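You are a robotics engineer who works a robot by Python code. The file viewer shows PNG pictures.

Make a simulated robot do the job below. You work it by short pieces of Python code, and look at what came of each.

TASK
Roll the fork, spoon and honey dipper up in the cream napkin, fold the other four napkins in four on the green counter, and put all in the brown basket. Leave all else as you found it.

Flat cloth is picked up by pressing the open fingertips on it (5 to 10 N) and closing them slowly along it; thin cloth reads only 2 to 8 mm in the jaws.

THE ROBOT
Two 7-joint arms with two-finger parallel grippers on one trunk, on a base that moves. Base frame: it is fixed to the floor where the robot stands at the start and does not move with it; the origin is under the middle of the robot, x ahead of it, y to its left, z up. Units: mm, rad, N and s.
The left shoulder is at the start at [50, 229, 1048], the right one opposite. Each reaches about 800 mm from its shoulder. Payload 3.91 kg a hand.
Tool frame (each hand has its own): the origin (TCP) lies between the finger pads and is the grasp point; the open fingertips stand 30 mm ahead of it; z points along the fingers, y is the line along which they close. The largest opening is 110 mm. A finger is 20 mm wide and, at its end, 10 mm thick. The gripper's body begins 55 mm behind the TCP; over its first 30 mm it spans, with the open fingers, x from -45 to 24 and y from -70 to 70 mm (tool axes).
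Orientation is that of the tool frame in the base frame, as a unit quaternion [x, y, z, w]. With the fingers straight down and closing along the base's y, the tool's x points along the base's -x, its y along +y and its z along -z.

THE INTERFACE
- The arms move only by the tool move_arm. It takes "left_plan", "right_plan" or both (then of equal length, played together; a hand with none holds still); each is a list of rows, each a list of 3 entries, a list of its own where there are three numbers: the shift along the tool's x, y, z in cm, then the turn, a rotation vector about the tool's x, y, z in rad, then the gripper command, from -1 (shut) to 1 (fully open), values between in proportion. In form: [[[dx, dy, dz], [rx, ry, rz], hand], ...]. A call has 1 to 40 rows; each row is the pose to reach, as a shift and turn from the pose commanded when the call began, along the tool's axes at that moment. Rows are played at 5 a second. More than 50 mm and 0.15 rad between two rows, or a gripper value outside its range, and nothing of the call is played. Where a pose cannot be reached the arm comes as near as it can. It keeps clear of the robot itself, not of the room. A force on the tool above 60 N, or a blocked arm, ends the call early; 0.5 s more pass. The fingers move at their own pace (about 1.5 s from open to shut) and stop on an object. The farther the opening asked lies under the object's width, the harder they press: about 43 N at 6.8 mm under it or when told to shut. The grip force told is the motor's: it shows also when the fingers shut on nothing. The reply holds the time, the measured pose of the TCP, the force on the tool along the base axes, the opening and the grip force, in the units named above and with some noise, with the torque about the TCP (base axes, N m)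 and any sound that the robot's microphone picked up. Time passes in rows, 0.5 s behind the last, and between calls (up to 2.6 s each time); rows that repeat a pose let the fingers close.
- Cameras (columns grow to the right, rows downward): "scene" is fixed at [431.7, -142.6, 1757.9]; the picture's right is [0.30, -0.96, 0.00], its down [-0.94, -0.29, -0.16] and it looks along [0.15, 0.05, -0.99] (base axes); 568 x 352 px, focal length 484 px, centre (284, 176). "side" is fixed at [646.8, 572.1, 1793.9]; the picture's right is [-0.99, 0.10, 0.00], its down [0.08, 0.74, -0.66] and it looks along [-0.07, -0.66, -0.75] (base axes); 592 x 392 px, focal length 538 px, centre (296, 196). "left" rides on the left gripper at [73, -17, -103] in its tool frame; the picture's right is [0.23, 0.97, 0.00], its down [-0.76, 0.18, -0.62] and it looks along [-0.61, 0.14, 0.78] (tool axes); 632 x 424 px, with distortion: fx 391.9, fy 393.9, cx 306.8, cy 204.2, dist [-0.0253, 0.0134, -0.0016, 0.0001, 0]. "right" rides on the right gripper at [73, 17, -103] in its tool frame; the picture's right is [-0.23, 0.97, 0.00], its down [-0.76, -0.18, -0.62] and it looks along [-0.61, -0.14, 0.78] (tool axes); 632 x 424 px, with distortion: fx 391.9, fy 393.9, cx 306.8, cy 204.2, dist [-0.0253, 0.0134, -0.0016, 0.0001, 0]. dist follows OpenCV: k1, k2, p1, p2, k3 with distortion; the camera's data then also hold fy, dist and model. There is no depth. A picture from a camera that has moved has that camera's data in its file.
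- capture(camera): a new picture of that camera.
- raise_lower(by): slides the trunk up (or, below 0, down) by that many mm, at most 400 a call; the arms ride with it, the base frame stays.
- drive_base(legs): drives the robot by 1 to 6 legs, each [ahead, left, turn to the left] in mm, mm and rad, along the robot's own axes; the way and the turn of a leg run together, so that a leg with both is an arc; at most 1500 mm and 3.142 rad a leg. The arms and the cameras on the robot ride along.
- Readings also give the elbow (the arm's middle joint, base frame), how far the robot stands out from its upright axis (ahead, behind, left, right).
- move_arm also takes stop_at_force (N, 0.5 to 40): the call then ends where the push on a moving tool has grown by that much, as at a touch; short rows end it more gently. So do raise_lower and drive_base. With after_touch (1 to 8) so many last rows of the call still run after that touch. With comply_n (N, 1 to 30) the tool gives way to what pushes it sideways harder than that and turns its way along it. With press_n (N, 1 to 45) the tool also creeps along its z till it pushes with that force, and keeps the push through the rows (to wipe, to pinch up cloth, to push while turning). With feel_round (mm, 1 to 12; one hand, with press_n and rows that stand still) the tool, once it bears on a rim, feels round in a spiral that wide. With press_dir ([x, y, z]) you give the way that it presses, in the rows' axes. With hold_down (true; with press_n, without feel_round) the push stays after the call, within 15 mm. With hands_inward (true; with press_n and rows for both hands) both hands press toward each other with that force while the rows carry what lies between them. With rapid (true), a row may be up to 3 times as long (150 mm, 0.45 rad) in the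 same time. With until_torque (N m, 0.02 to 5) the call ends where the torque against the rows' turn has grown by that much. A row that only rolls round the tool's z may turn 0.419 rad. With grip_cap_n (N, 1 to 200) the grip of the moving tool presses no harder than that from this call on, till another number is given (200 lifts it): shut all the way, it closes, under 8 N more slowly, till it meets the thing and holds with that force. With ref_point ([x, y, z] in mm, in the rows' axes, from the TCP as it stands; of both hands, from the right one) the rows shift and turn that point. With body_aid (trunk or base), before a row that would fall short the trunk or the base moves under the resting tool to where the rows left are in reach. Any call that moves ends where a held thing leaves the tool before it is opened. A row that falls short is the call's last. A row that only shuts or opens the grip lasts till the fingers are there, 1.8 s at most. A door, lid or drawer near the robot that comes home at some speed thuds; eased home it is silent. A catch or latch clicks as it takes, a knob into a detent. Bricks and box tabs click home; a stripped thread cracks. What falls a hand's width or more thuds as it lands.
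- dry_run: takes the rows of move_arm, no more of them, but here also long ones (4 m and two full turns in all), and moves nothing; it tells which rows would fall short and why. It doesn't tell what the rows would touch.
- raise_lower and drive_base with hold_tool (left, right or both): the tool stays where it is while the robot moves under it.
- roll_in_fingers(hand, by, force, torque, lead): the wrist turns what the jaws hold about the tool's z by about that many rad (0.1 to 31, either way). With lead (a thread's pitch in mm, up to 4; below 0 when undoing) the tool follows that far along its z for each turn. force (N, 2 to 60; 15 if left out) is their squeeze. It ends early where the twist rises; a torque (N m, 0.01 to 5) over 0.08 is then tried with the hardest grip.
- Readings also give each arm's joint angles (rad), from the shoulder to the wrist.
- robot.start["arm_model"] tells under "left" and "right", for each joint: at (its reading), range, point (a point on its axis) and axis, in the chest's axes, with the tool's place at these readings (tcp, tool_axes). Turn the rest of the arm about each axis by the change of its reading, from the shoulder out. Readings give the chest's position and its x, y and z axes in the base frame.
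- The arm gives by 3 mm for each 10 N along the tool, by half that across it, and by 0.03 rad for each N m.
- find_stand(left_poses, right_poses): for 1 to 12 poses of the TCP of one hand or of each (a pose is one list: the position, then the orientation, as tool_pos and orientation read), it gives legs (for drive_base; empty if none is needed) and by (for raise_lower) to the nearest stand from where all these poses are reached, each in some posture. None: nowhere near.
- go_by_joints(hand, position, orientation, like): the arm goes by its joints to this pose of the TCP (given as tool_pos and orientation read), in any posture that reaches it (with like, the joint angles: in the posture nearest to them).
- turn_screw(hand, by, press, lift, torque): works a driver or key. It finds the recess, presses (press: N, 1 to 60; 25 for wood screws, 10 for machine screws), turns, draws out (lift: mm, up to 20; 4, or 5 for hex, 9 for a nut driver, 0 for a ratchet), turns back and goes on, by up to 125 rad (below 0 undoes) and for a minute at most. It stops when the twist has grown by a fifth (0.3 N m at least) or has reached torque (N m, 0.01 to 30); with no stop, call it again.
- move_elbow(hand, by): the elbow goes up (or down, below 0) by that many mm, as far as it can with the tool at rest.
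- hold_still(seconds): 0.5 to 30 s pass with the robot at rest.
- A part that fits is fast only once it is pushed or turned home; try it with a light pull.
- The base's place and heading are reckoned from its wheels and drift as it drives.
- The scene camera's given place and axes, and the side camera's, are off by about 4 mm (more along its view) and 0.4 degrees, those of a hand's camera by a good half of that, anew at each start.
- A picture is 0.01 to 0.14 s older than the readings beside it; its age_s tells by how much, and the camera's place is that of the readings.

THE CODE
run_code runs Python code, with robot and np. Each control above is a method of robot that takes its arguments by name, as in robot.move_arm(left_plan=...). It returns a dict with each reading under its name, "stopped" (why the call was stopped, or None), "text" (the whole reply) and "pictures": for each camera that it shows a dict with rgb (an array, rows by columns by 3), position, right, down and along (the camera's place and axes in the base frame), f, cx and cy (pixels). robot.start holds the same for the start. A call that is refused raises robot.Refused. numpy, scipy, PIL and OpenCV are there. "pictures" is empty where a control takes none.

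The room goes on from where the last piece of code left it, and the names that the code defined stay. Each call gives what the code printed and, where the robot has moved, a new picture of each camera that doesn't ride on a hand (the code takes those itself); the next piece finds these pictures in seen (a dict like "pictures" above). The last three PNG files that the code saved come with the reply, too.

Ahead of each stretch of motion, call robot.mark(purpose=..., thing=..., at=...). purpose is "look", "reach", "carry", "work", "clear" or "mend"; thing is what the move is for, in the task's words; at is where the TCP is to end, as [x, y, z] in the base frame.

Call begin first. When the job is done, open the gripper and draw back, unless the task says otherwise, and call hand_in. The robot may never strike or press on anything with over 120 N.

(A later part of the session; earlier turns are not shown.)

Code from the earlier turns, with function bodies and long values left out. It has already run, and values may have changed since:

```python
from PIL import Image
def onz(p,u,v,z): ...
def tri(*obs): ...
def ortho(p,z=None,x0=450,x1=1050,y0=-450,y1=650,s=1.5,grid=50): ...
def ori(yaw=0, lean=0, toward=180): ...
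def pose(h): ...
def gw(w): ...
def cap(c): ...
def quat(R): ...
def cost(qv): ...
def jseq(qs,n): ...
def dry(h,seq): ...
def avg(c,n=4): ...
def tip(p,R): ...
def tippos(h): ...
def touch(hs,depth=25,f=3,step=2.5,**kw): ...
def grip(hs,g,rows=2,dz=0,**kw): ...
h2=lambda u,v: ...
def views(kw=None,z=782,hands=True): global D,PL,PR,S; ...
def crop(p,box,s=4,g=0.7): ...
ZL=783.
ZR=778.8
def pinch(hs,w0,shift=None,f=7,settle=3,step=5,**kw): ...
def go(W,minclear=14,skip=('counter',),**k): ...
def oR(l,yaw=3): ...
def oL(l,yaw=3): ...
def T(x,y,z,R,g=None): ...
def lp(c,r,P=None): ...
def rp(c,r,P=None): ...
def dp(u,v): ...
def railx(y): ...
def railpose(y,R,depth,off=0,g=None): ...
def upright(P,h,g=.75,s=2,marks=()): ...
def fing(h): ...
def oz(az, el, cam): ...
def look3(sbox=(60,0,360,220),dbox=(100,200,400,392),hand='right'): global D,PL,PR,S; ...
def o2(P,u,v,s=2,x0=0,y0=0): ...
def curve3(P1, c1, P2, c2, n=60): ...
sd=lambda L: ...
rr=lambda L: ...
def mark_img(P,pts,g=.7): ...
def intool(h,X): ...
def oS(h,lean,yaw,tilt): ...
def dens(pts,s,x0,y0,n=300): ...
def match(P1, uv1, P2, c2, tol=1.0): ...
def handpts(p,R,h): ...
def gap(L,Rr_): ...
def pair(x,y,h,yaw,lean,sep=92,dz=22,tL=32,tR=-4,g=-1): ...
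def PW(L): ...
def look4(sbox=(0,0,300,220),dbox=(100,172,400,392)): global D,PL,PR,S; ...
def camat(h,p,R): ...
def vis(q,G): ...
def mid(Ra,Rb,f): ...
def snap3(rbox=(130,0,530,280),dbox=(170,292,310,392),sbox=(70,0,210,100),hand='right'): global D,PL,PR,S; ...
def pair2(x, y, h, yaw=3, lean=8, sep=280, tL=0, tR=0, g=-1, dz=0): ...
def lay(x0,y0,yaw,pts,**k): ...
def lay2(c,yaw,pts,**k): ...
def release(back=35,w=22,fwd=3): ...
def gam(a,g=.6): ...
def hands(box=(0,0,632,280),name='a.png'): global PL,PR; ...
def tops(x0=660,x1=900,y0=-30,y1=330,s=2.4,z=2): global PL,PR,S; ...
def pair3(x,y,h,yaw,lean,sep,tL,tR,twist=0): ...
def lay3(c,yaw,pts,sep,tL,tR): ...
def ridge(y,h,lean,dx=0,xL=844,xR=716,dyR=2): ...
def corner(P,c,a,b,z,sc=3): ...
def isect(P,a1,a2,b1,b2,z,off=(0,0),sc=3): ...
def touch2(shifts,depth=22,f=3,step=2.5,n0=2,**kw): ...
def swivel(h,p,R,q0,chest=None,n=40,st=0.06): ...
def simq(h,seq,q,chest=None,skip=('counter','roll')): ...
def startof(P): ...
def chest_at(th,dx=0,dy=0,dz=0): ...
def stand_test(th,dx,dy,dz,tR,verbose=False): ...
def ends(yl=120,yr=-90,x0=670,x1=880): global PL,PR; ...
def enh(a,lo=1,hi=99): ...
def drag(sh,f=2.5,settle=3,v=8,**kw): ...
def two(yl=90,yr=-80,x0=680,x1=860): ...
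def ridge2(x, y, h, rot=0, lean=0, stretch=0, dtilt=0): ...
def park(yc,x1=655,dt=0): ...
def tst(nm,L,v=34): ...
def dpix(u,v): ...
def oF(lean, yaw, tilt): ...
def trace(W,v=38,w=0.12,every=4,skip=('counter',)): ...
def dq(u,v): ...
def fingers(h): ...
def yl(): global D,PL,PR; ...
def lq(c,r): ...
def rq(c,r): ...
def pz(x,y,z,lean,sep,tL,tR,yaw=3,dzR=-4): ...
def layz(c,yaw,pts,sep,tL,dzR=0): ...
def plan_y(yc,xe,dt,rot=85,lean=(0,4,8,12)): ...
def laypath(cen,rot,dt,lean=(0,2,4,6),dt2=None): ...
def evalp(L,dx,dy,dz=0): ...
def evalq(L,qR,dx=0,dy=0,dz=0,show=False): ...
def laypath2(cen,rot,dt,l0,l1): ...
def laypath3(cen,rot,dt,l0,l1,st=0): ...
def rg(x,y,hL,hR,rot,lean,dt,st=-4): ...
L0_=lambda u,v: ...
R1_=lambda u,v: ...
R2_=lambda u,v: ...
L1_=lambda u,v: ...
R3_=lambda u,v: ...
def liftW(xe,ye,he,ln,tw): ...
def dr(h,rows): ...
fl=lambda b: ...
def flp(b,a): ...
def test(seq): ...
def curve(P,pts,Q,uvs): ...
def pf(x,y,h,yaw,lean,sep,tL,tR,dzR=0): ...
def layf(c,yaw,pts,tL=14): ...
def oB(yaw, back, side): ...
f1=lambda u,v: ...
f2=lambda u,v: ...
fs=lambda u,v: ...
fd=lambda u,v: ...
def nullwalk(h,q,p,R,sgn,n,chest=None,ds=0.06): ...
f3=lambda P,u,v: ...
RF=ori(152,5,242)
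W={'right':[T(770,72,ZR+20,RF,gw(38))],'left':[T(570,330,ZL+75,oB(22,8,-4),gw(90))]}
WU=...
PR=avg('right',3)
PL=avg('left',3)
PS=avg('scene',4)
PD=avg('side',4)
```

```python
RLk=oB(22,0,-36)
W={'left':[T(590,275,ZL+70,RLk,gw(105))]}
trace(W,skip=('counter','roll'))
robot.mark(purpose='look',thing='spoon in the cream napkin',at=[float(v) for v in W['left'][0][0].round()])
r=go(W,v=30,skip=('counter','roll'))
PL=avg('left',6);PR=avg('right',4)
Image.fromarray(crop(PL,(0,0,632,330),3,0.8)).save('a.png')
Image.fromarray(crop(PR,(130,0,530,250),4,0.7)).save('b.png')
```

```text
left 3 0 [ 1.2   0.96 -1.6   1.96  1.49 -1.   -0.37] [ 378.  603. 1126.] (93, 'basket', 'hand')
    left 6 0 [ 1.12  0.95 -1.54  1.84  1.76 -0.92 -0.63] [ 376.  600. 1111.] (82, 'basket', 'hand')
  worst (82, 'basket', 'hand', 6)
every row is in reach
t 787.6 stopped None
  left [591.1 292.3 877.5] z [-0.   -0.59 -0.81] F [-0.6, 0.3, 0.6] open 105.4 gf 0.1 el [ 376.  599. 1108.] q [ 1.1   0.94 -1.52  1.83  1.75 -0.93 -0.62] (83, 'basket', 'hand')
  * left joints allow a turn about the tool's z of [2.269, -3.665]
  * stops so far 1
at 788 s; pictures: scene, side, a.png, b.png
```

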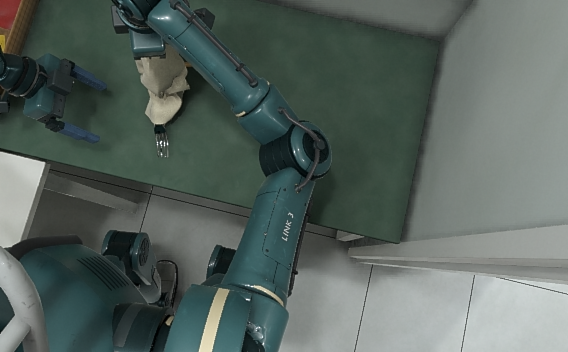

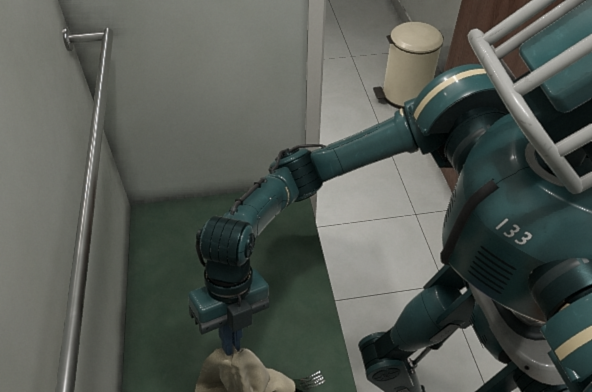

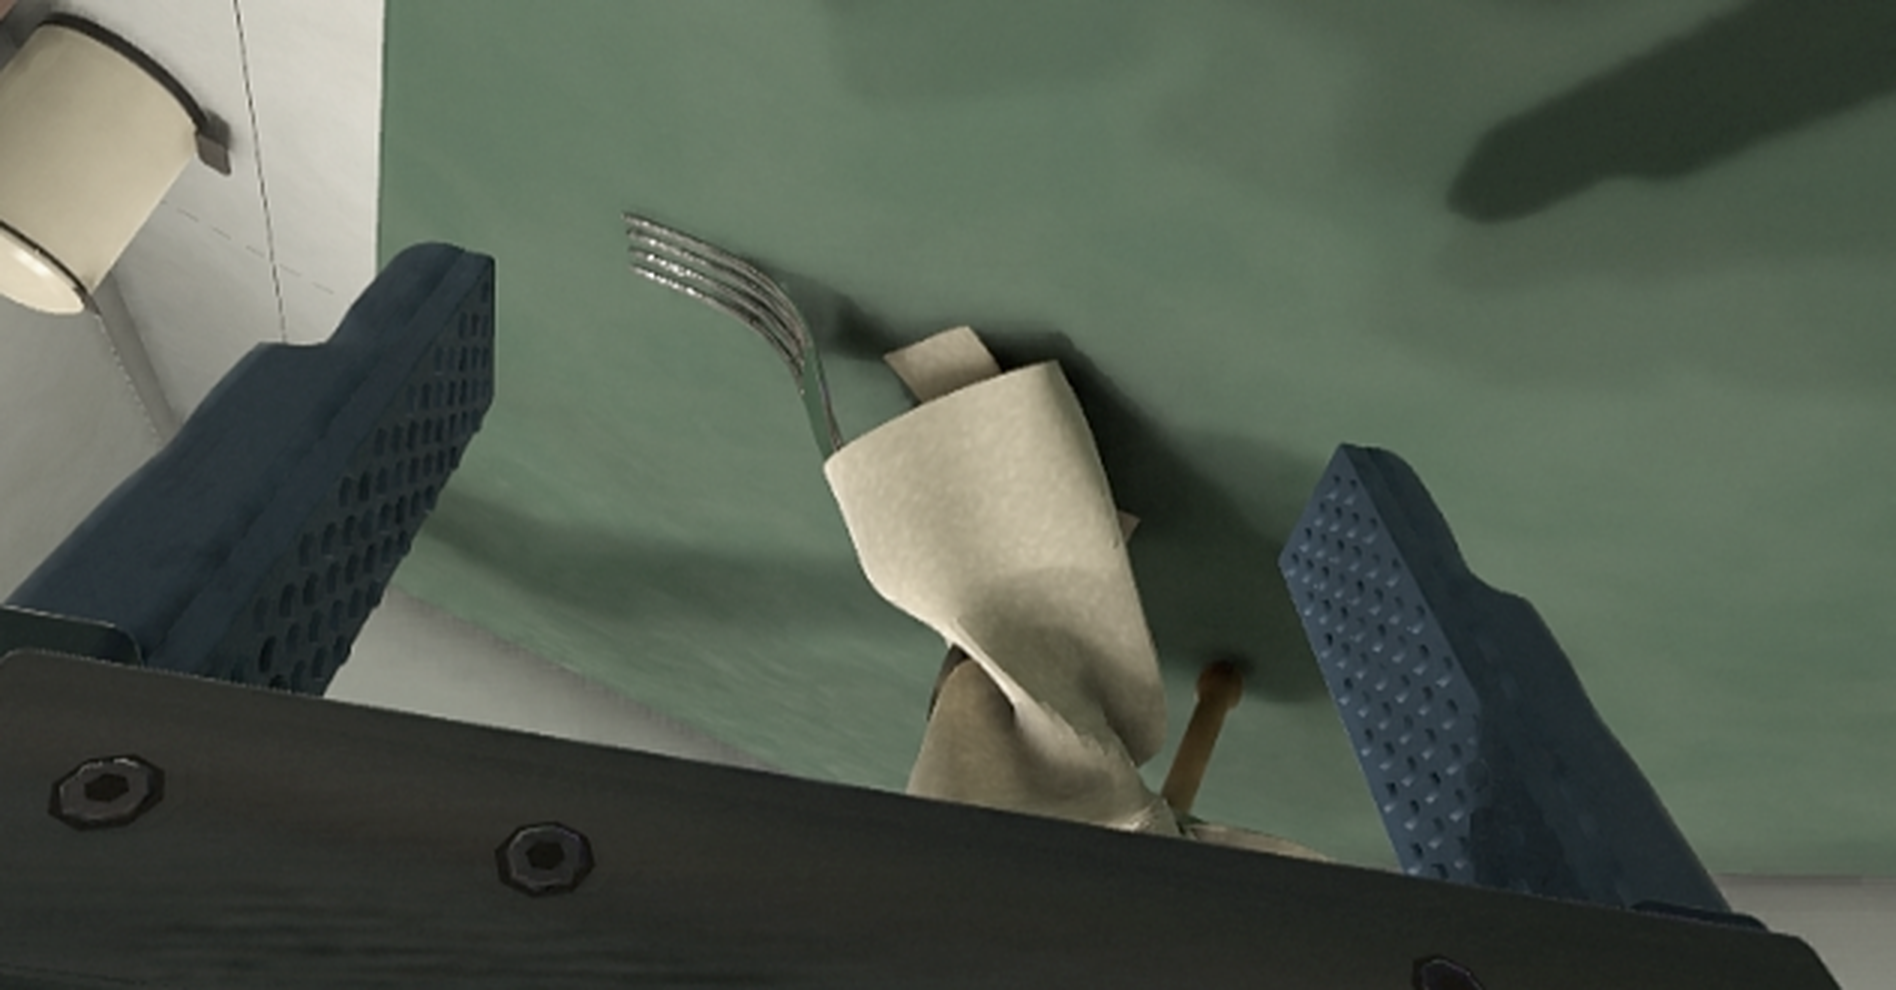

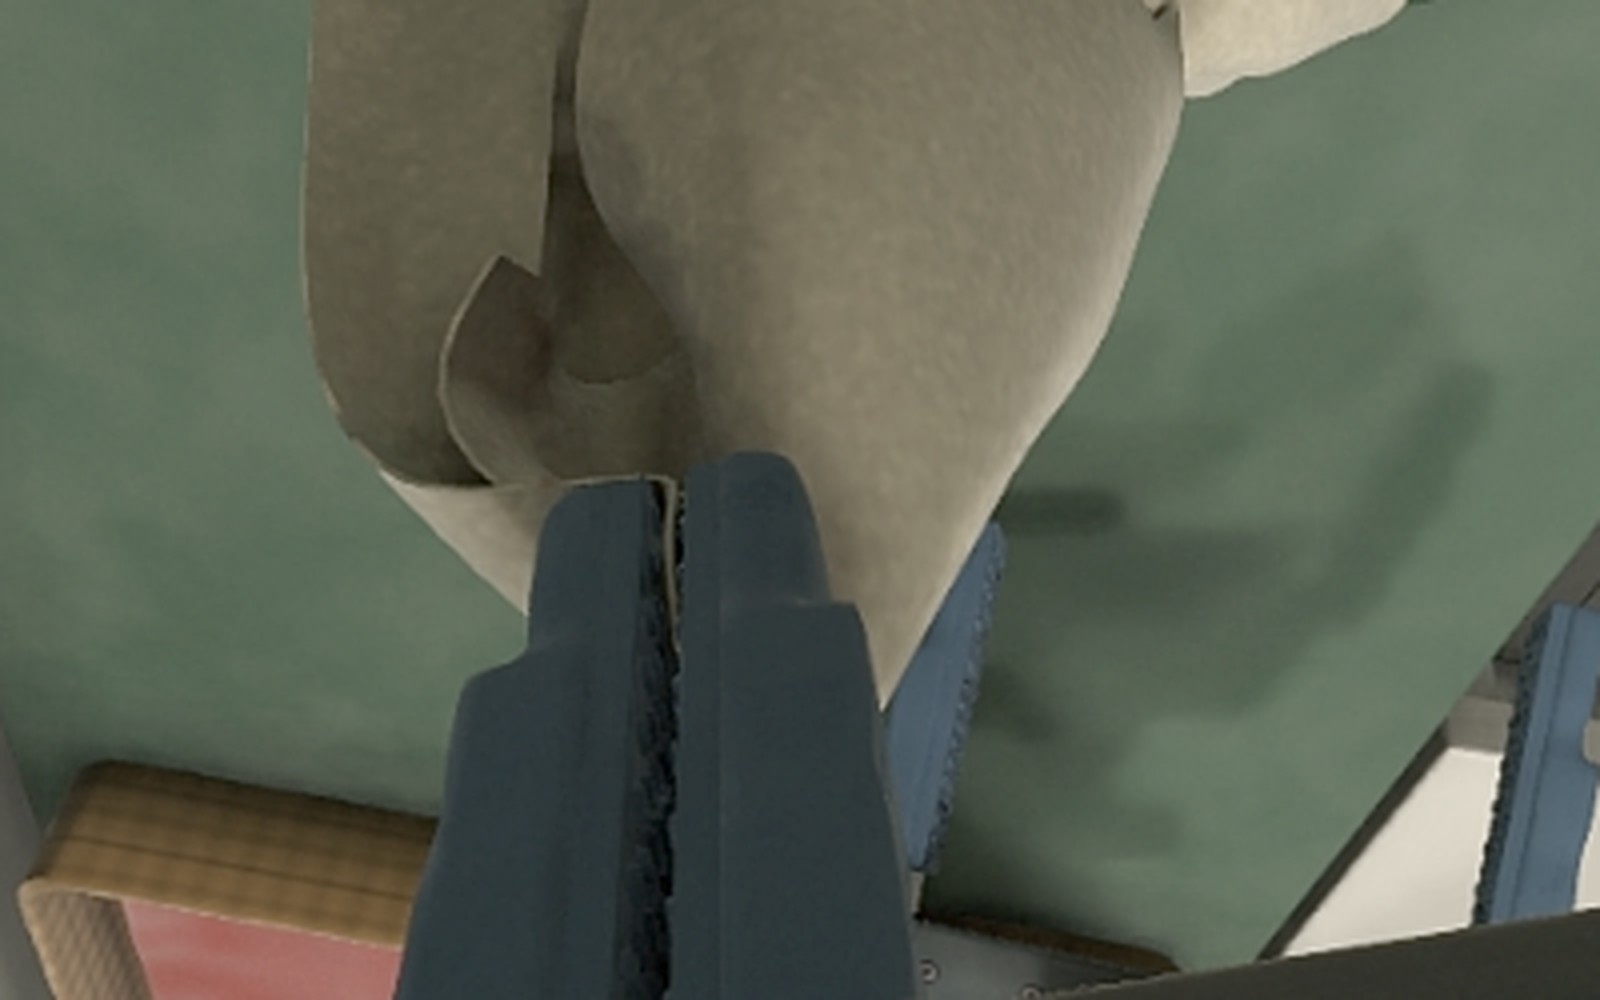

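```python
WU=[T(742,120,ZR+170,ori(118,12,250),-1),T(760,55,ZR+105,ori(122,12,270),-1),T(762,5,ZR+45,ori(125,15,300),-1)]
trace({'right':WU},skip=('counter','roll'),v=18)
robot.mark(purpose='mend',thing='cream napkin',at=[float(v) for v in WU[-1][0].round()])
r=go({'right':WU},v=18,skip=('counter','roll'))
PR=avg('right',3);PL=avg('left',3);PS=avg('scene',4);PD=avg('side',4)
Image.fromarray(np.hstack([crop(PL,(0,0,632,424),1,0.9),crop(PR,(0,0,632,424),1,0.9)])).save('a.png')
Image.fromarray(crop(PS,(120,20,310,190),6,0.9)).save('b.png')
Image.fromarray(crop(PD,(130,242,350,392),6,0.8)).save('c.png')
```

```text
right 3 0 [ 1.07  0.27 -0.9   1.47  1.03 -1.77 -1.  ] [ 565. -147. 1062.] (122, 'rail', 'fore')
    right 7 0 [ 1.01  0.36 -0.89  1.41  1.06 -1.69 -1.18] [ 554. -178. 1050.] (108, 'back', 'hand')
    right 11 0 [ 0.95  0.43 -0.89  1.3   1.11 -1.63 -1.38] [ 541. -199. 1039.] (94, 'back', 'hand')
    right 15 0 [ 0.92  0.44 -0.89  1.15  1.16 -1.6  -1.56] [ 536. -204. 1033.] (82, 'back', 'hand')
  worst (82, 'back', 'hand', 15)
every row is in reach
t 791.1 stopped None
  right [765.6  -2.1 852.6] z [-0.12  0.22 -0.97] F [0.1, 1.0, 1.5] open 2.2 gf 43.2 el [ 535. -204. 1032.] q [ 0.92  0.44 -0.88  1.16  1.15 -1.6  -1.56] (83, 'back', 'hand')
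  * right joints allow a turn about the tool's z of [5.236, -1.396]
  * stops so far 1
at 791 s; pictures: scene, side, a.png, b.png, c.png
```

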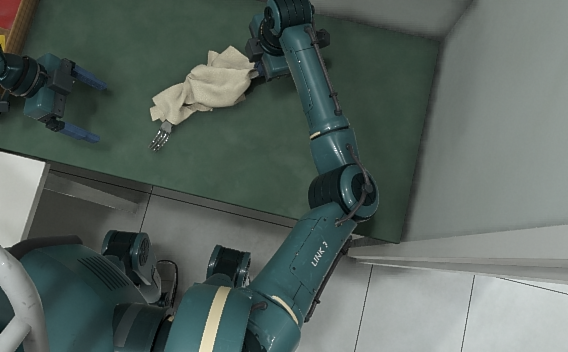

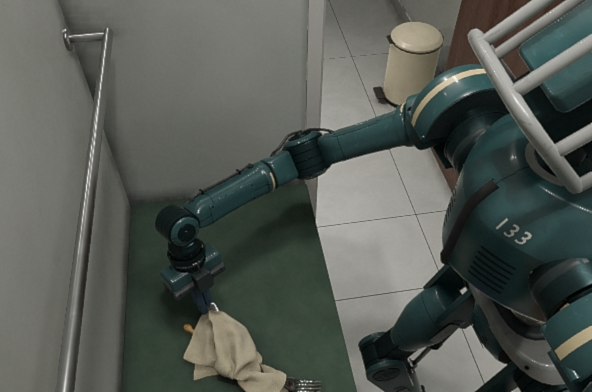

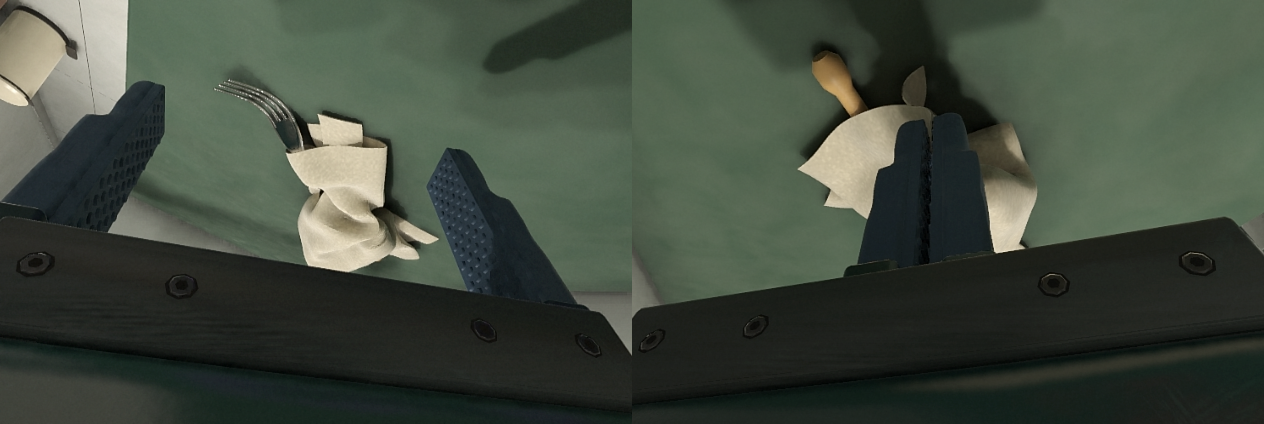

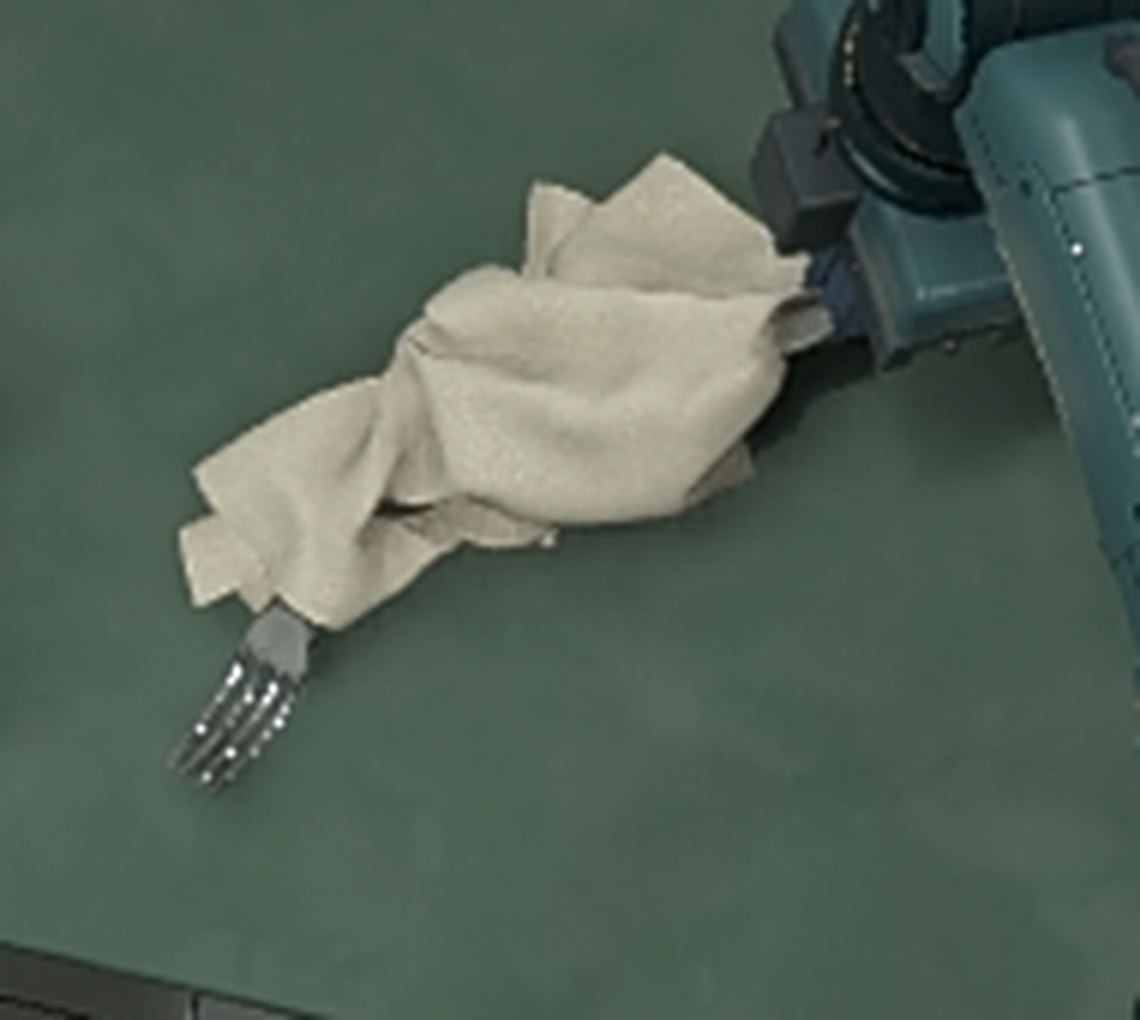

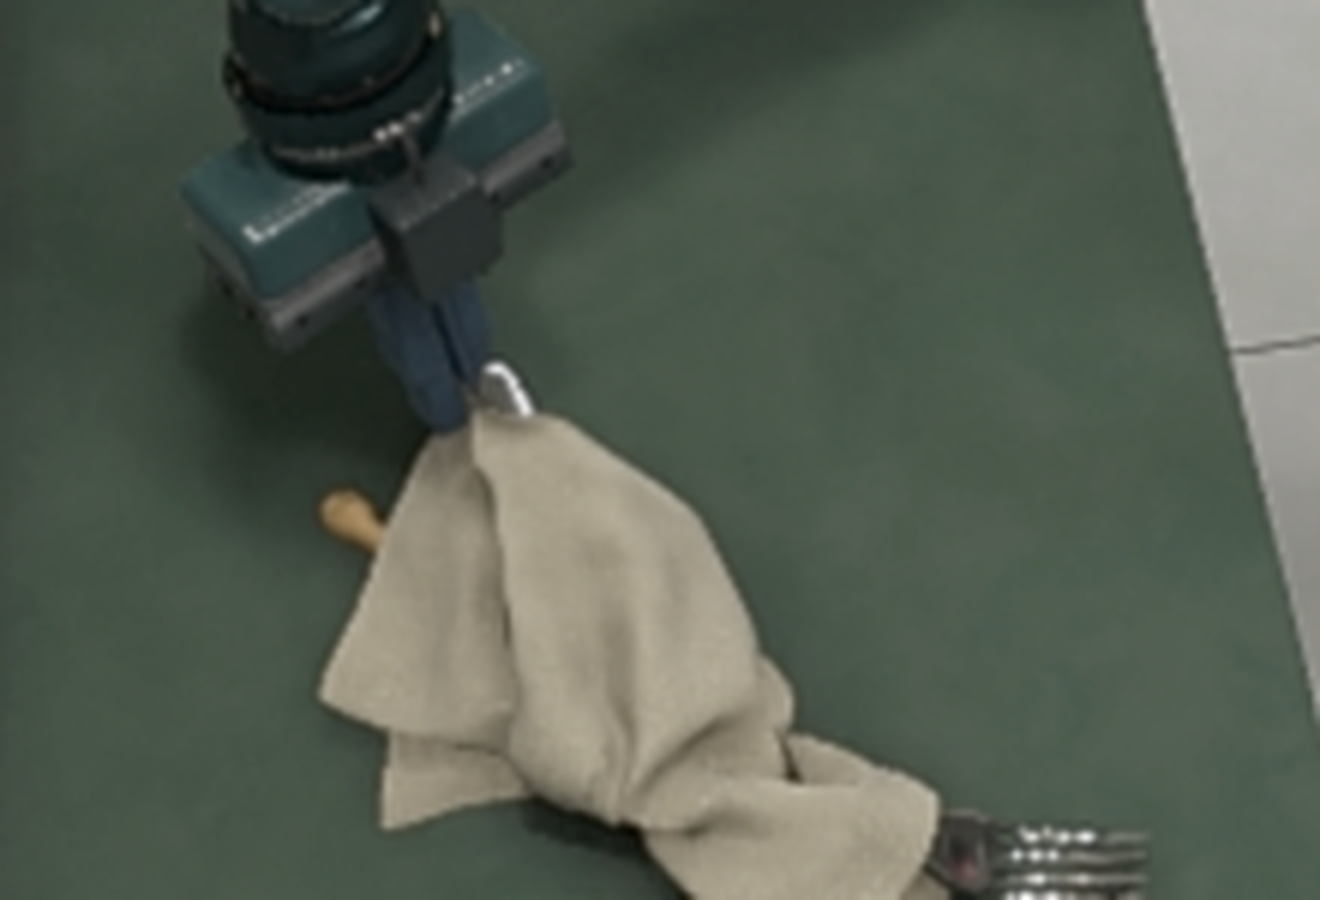

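```python
a_=onz(PS,120+195/6-.5,20+778/6-.5,ZL+10)+[3,-4,0];b_=onz(PS,120+290/6-.5,20+622/6-.5,ZL+8)+[3,-4,0]
d_=(b_-a_)[:2];d_/=np.linalg.norm(d_);ang=np.degrees(np.arctan2(d_[1],d_[0]));print(a_.round(),b_.round(),ang)
g_=a_[:2]+d_*28
RK=ori(ang,0,180)
W={'left':[T(g_[0],g_[1],ZL+42,RK,gw(48))]}
trace(W,skip=('counter','roll'))
robot.mark(purpose='mend',thing='fork',at=[float(g_[0]),float(g_[1]),815])
r=go(W,v=30,skip=('counter','roll'))
PL=avg('left',5)
Image.fromarray(crop(PL,(0,0,632,330),3,0.8)).save('a.png')
Image.fromarray(gam(ortho(PL,ZL+7,520,680,100,260,6,10),0.9)).save('b.png')
```

```text
[555. 173. 793.] [617. 161. 791.] -11.061409663046552
    left 3 0 [ 1.19  0.8  -1.63  1.94  1.38 -0.97  0.14] [ 415.  574. 1111.] (144, 'basket', 'hand')
    left 7 0 [ 1.23  0.54 -1.67  1.9   1.19 -1.23  0.8 ] [ 468.  514. 1102.] (171, 'basket', 'upper')
    left 11 0 [ 1.23  0.32 -1.68  1.75  1.21 -1.43  1.16] [ 500.  452. 1094.] (167, 'basket', 'upper')
  worst (91, 'basket', 'hand', 0)
every row is in reach
t 794.1 stopped None
  left [581.9 167.3 855.6] z [ 0.   -0.01 -1.  ] F [0.0, -0.1, 0.3] open 46.8 gf 0.0 el [ 499.  454. 1094.] q [ 1.23  0.32 -1.67  1.76  1.21 -1.43  1.16] (98, 'roll', 'hand')
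  * left joints allow a turn about the tool's z of [4.189, -2.269]
  * stops so far 1
at 794 s; pictures: scene, side, a.png, b.png
```

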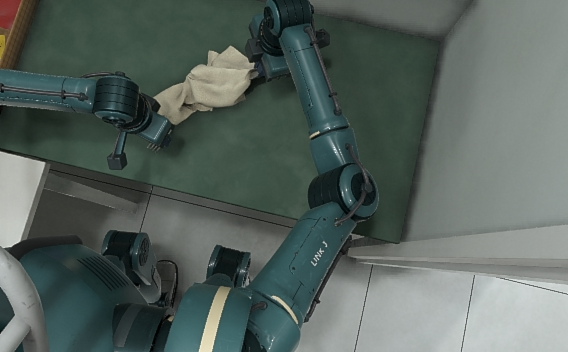

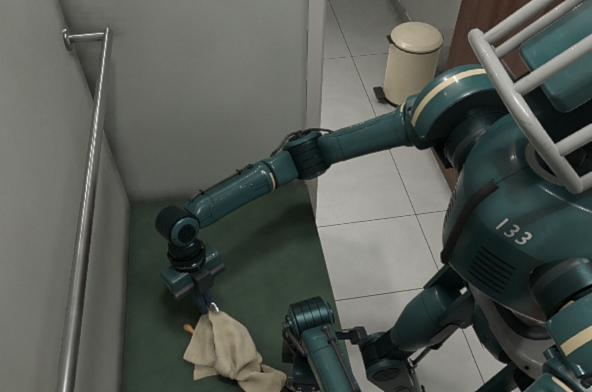

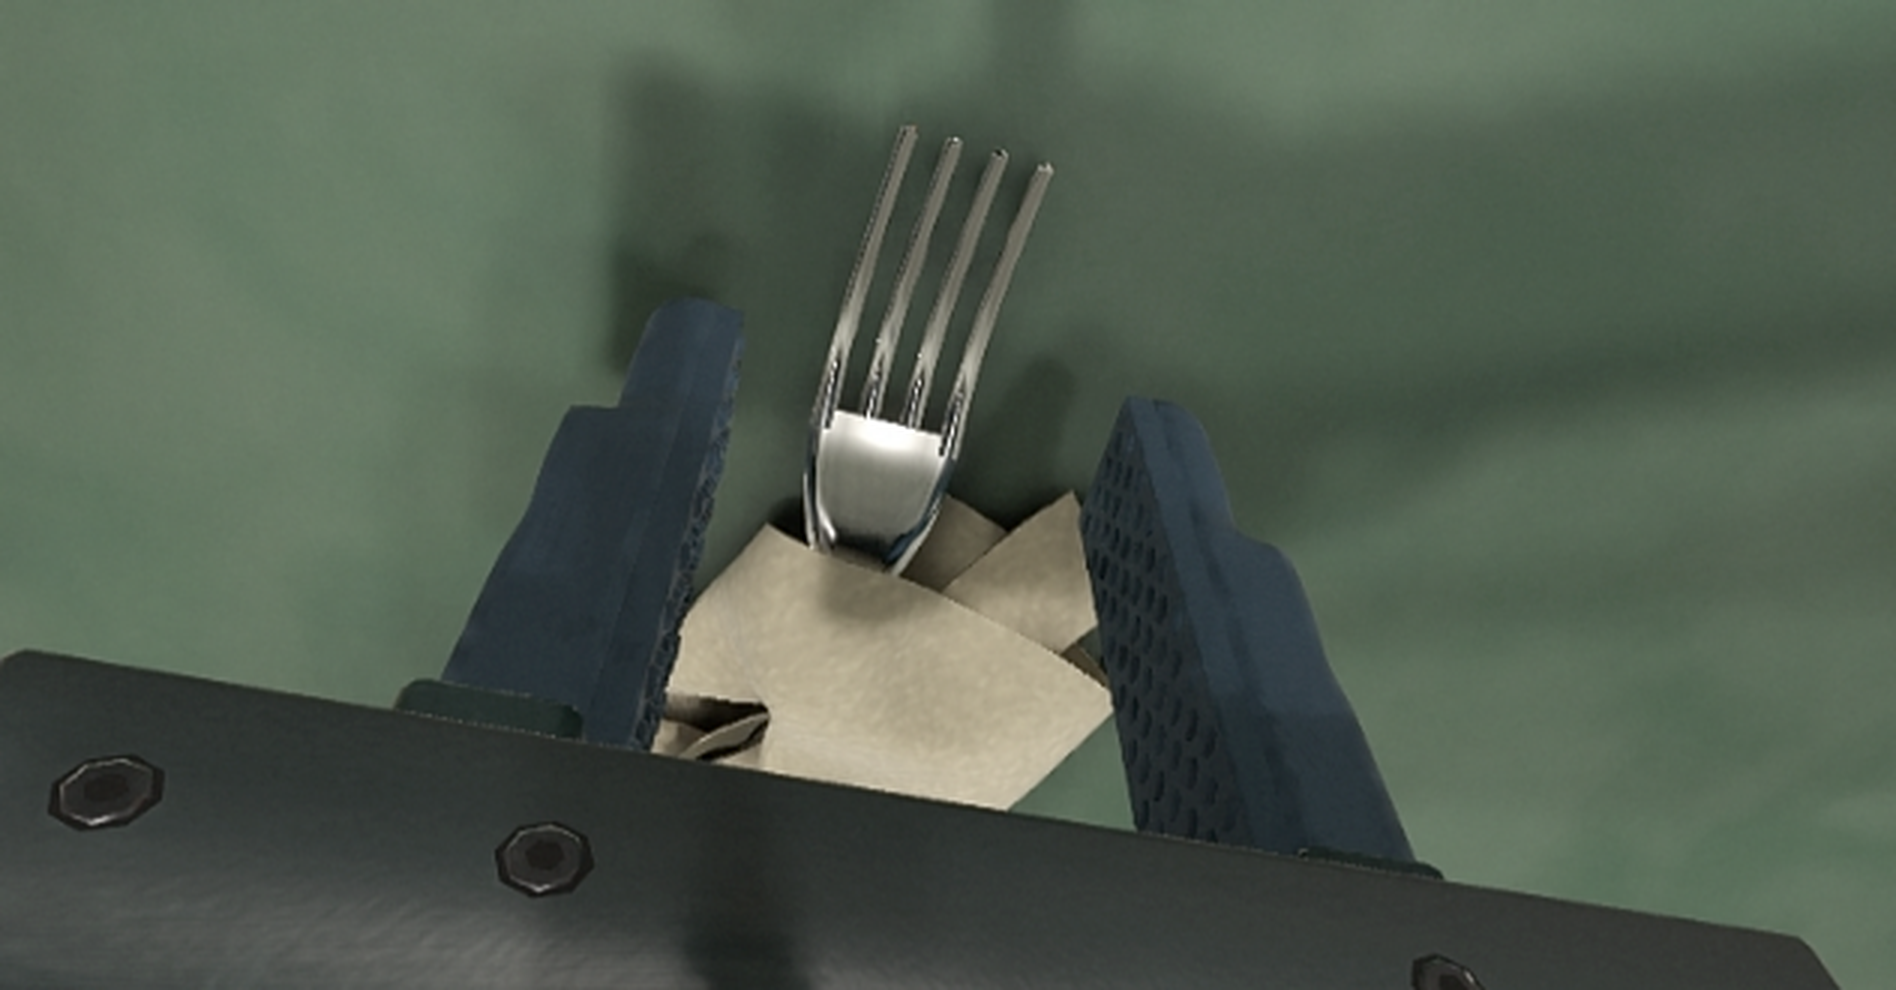

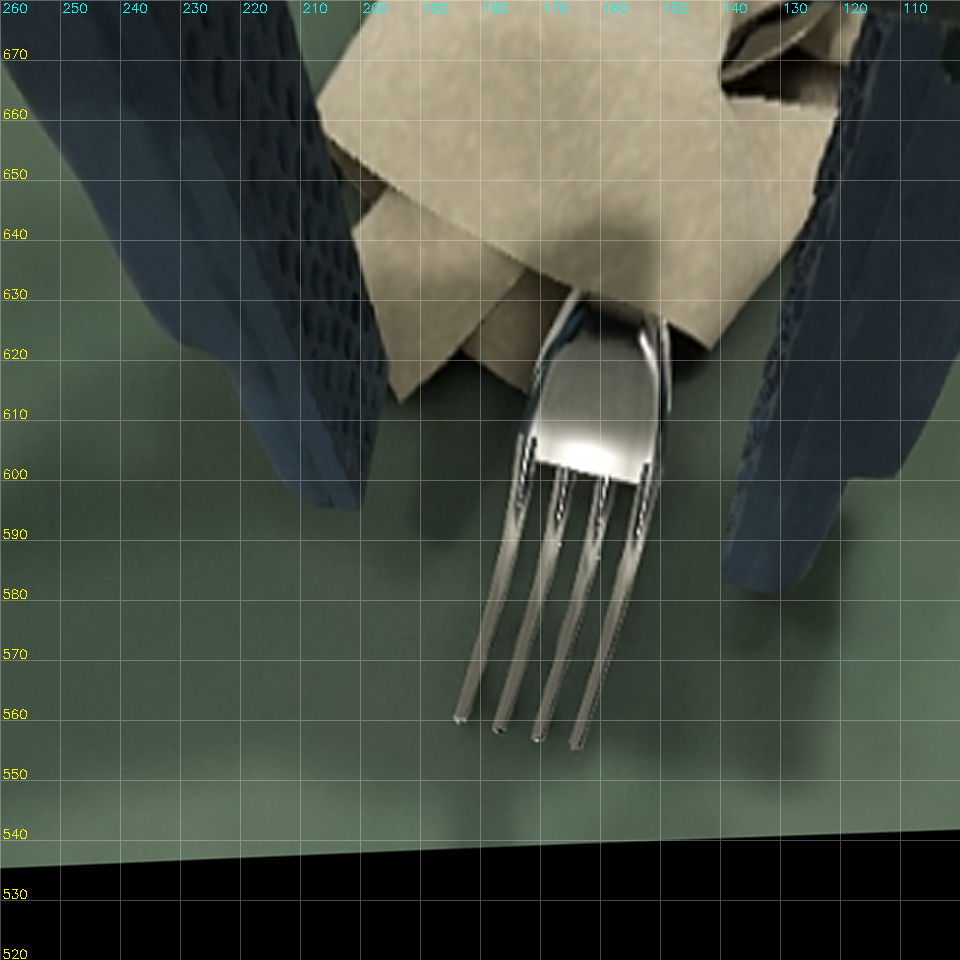

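```python
RK=ori(-12,0,180)
r=go({'left':[T(589,165.5,ZL+14,RK,gw(40)),T(589,165.5,ZL+2,RK,gw(38))]},v=[16,7],skip=('counter','roll'),quiet=True)
r=grip(['left'],-1,rows=4,grip_cap_n=18)
Rn=pose('right')[1]
W={'left':[T(578,168,ZL+8,RK,-1),T(535,180,ZL+10,RK,-1),T(522,186,ZL+12,RK,-1)],
   'right':[T(765,3,ZR+45,Rn,-1),T(795,-12,ZR+45,Rn,-1),T(830,-45,ZR+45,Rn,-1)]}
trace(W,skip=('counter','roll'),v=12,every=20)
robot.mark(purpose='mend',thing='fork',at=[522,186,825])
r=go(W,v=12,skip=('counter','roll'),stop_at_force=6)
PL=avg('left',3);PS=avg('scene',4);PD=avg('side',4)
Image.fromarray(crop(PL,(0,0,632,330),2,0.8)).save('a.png')
Image.fromarray(crop(PS,(100,0,330,190),6,0.9)).save('b.png')
Image.fromarray(crop(PD,(130,242,350,392),6,0.8)).save('c.png')
```

```text
t 797.7 stopped None
  left [588.8 165.7 814.5] z [-0.  0. -1.] F [0.0, -0.2, 0.3] open 23.6 gf 15.1 el [ 496.  442. 1074.] q [ 1.17  0.28 -1.71  1.65  1.16 -1.37  1.09] (57, 'roll', 'hand')
  * left_mean force [-0.15, -0.14, 0.37]
  * right_mean force [0.1, 0.94, 1.47]
  * left joints allow a turn about the tool's z of [4.189, -2.618]
  * stops so far 1
    left 10 0 [ 1.15  0.41 -1.75  1.94  1.08 -1.41  1.27] [ 479.  478. 1074.] (144, 'basket', 'upper')
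  worst (144, 'basket', 'upper', 6)
    right 10 0 [ 1.1   0.33 -0.88  0.62  1.15 -1.55 -1.9 ] [ 568. -165. 1073.] (18, 'back', 'hand')
  worst (18, 'back', 'hand', 10)
every row is in reach
gap 133.1
t 802.4 stopped None
  left [523.  185.4 824.7] z [ 0. -0. -1.] F [2.5, -2.6, 0.1] open 23.6 gf 15.5 el [ 479.  477. 1074.] q [ 1.15  0.41 -1.75  1.94  1.08 -1.4   1.27] (71, 'roll', 'hand')
  right [833.6 -50.9 851.5] z [-0.13  0.23 -0.97] F [-2.6, 3.5, 0.6] open 2.2 gf 42.9 el [ 568. -163. 1073.] q [ 1.1   0.32 -0.87  0.61  1.15 -1.55 -1.91] (17, 'back', 'hand')
  * left joints allow a turn about the tool's z of [4.538, -2.269]
  * right joints allow a turn about the tool's z of [5.061, -1.047]
  * stops so far 1
at 802 s; pictures: scene, side, a.png, b.png, c.png
```

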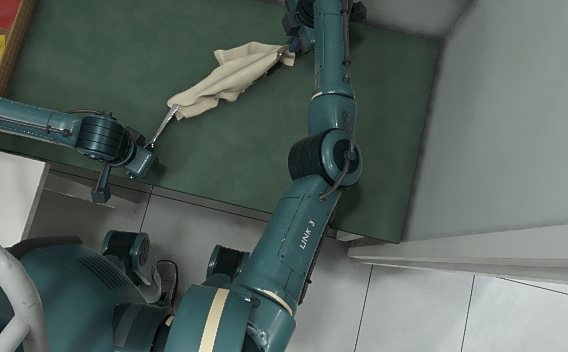

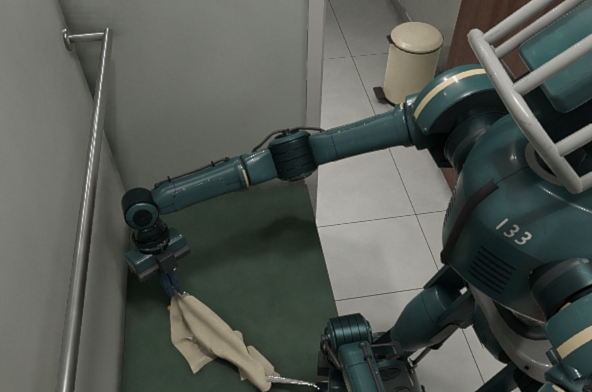

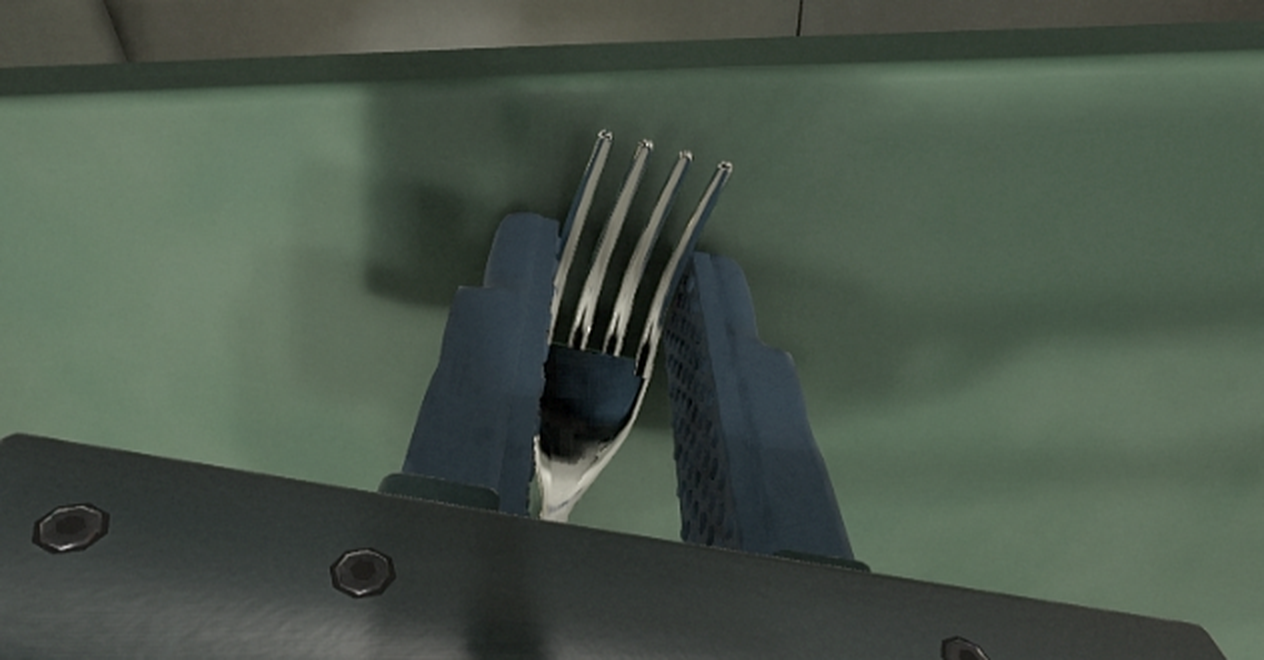

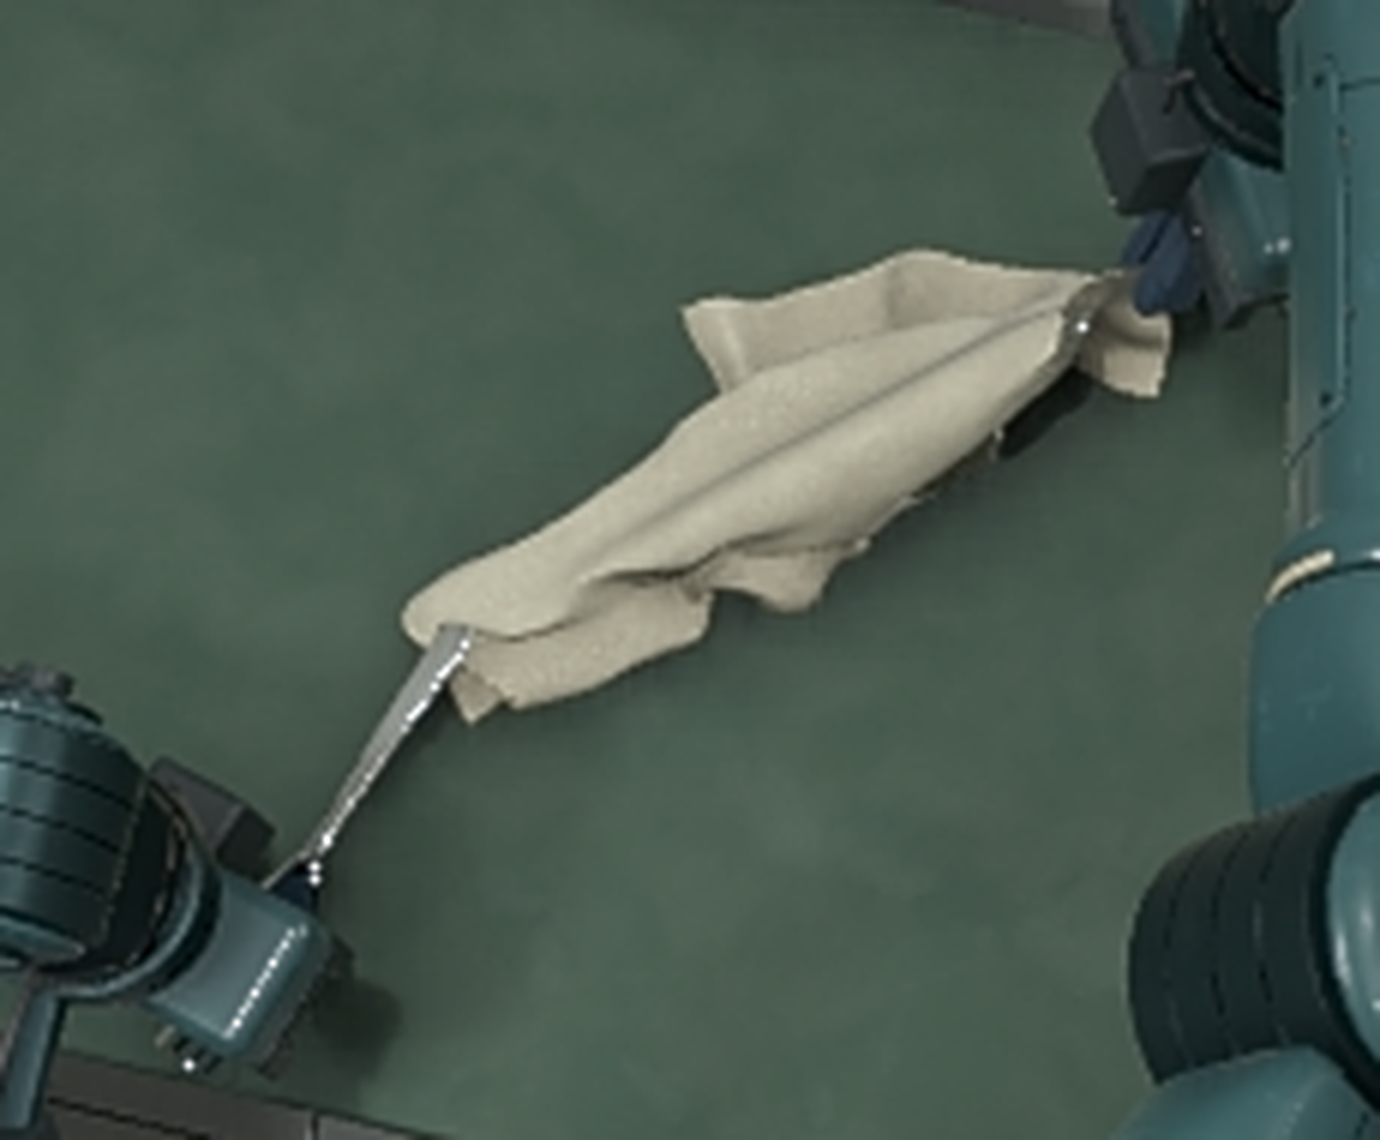

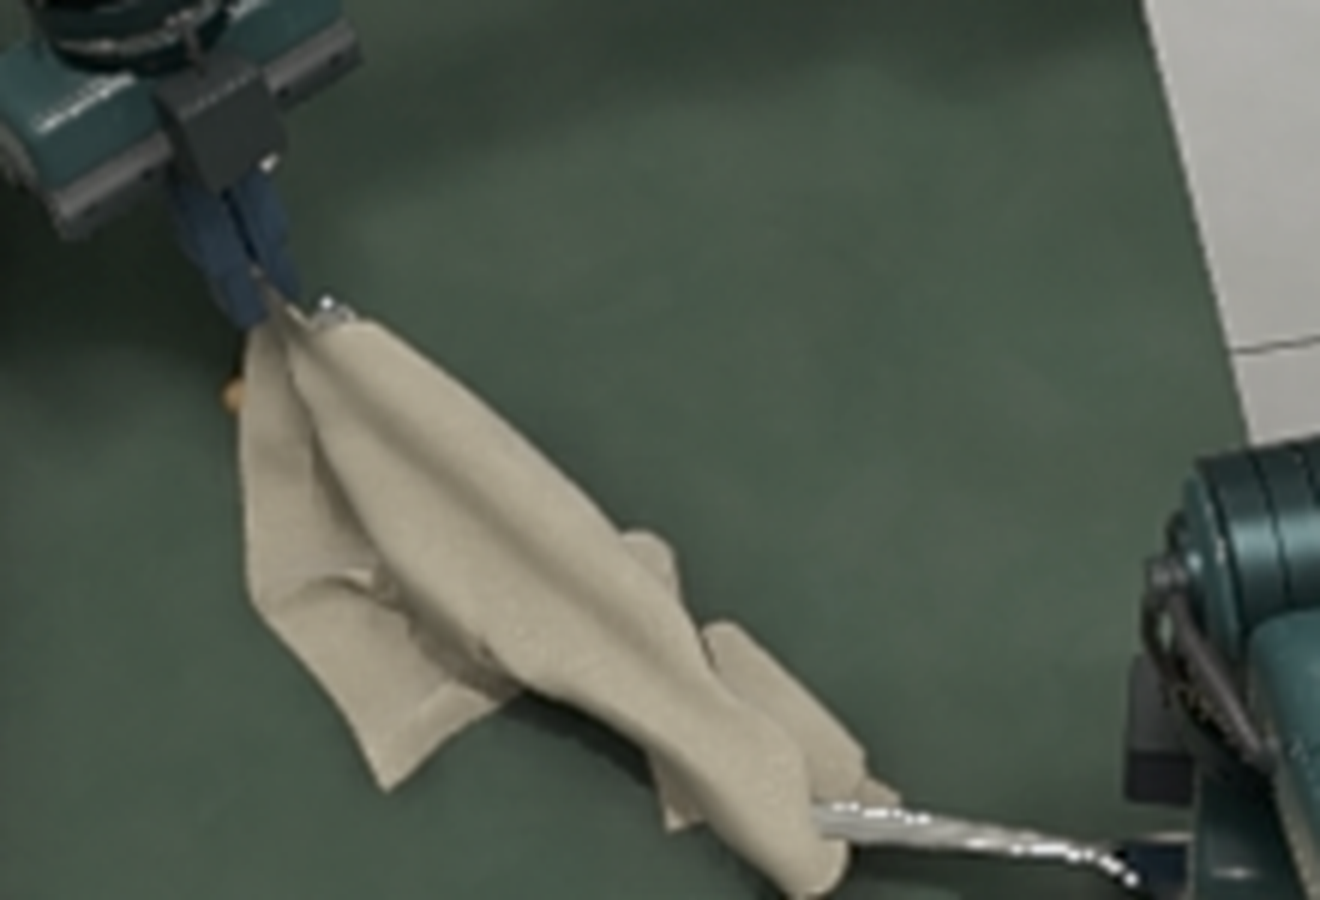

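```python
e_=tri((PS,100+455/6-.5,630/6-.5),(PD,130+815/6-.5+0.8,242+818/6-.5+3.5));print(e_, tri((PS,100+455/6-.5,630/6-.5),(PD,130+815/6-.5-0.8,242+818/6-.5-3.5)))
p0=tippos('left');E=p0[:2]+148*np.array([np.cos(np.radians(-12)),np.sin(np.radians(-12))]);print(E)
Wl=[]
for a,L in ((-23,148),(-35,148),(-46,152),(-46,175)):
    p=E-L*np.array([np.cos(np.radians(a)),np.sin(np.radians(a))]);Wl.append(T(p[0],p[1],ZL+12,ori(a,0,180),-1))
robot.mark(purpose='mend',thing='fork',at=[float(v) for v in Wl[-1][0].round()])
r=go({'left':Wl},v=[14,14,14,6],w=0.07,skip=('counter','roll'),stop_at_force=6)
PS=avg('scene',4);PD=avg('side',4)
Image.fromarray(crop(PS,(70,0,330,190),6,0.9)).save('b.png')
Image.fromarray(crop(PD,(130,242,350,392),6,0.8)).save('c.png')
```

```text
(array([656.8, 158.5, 802.7]), [3.4, 3.4]) (array([655.8, 152.6, 819.1]), [6.3, 6.3])
[667.87884661 154.5566574 ]
t 807.4 stopped None
  left [544.9 281.  825.3] z [-0.    0.01 -1.  ] F [0.1, -0.2, 0.0] open 23.6 gf 15.1 el [ 447.  546. 1115.] q [ 1.26  0.67 -1.84  1.97  1.15 -1.27  0.48] (87, 'roll', 'hand')
  * left joints allow a turn about the tool's z of [3.665, -2.618]
  * stops so far 1
at 807 s; pictures: scene, side, b.png, c.png
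```

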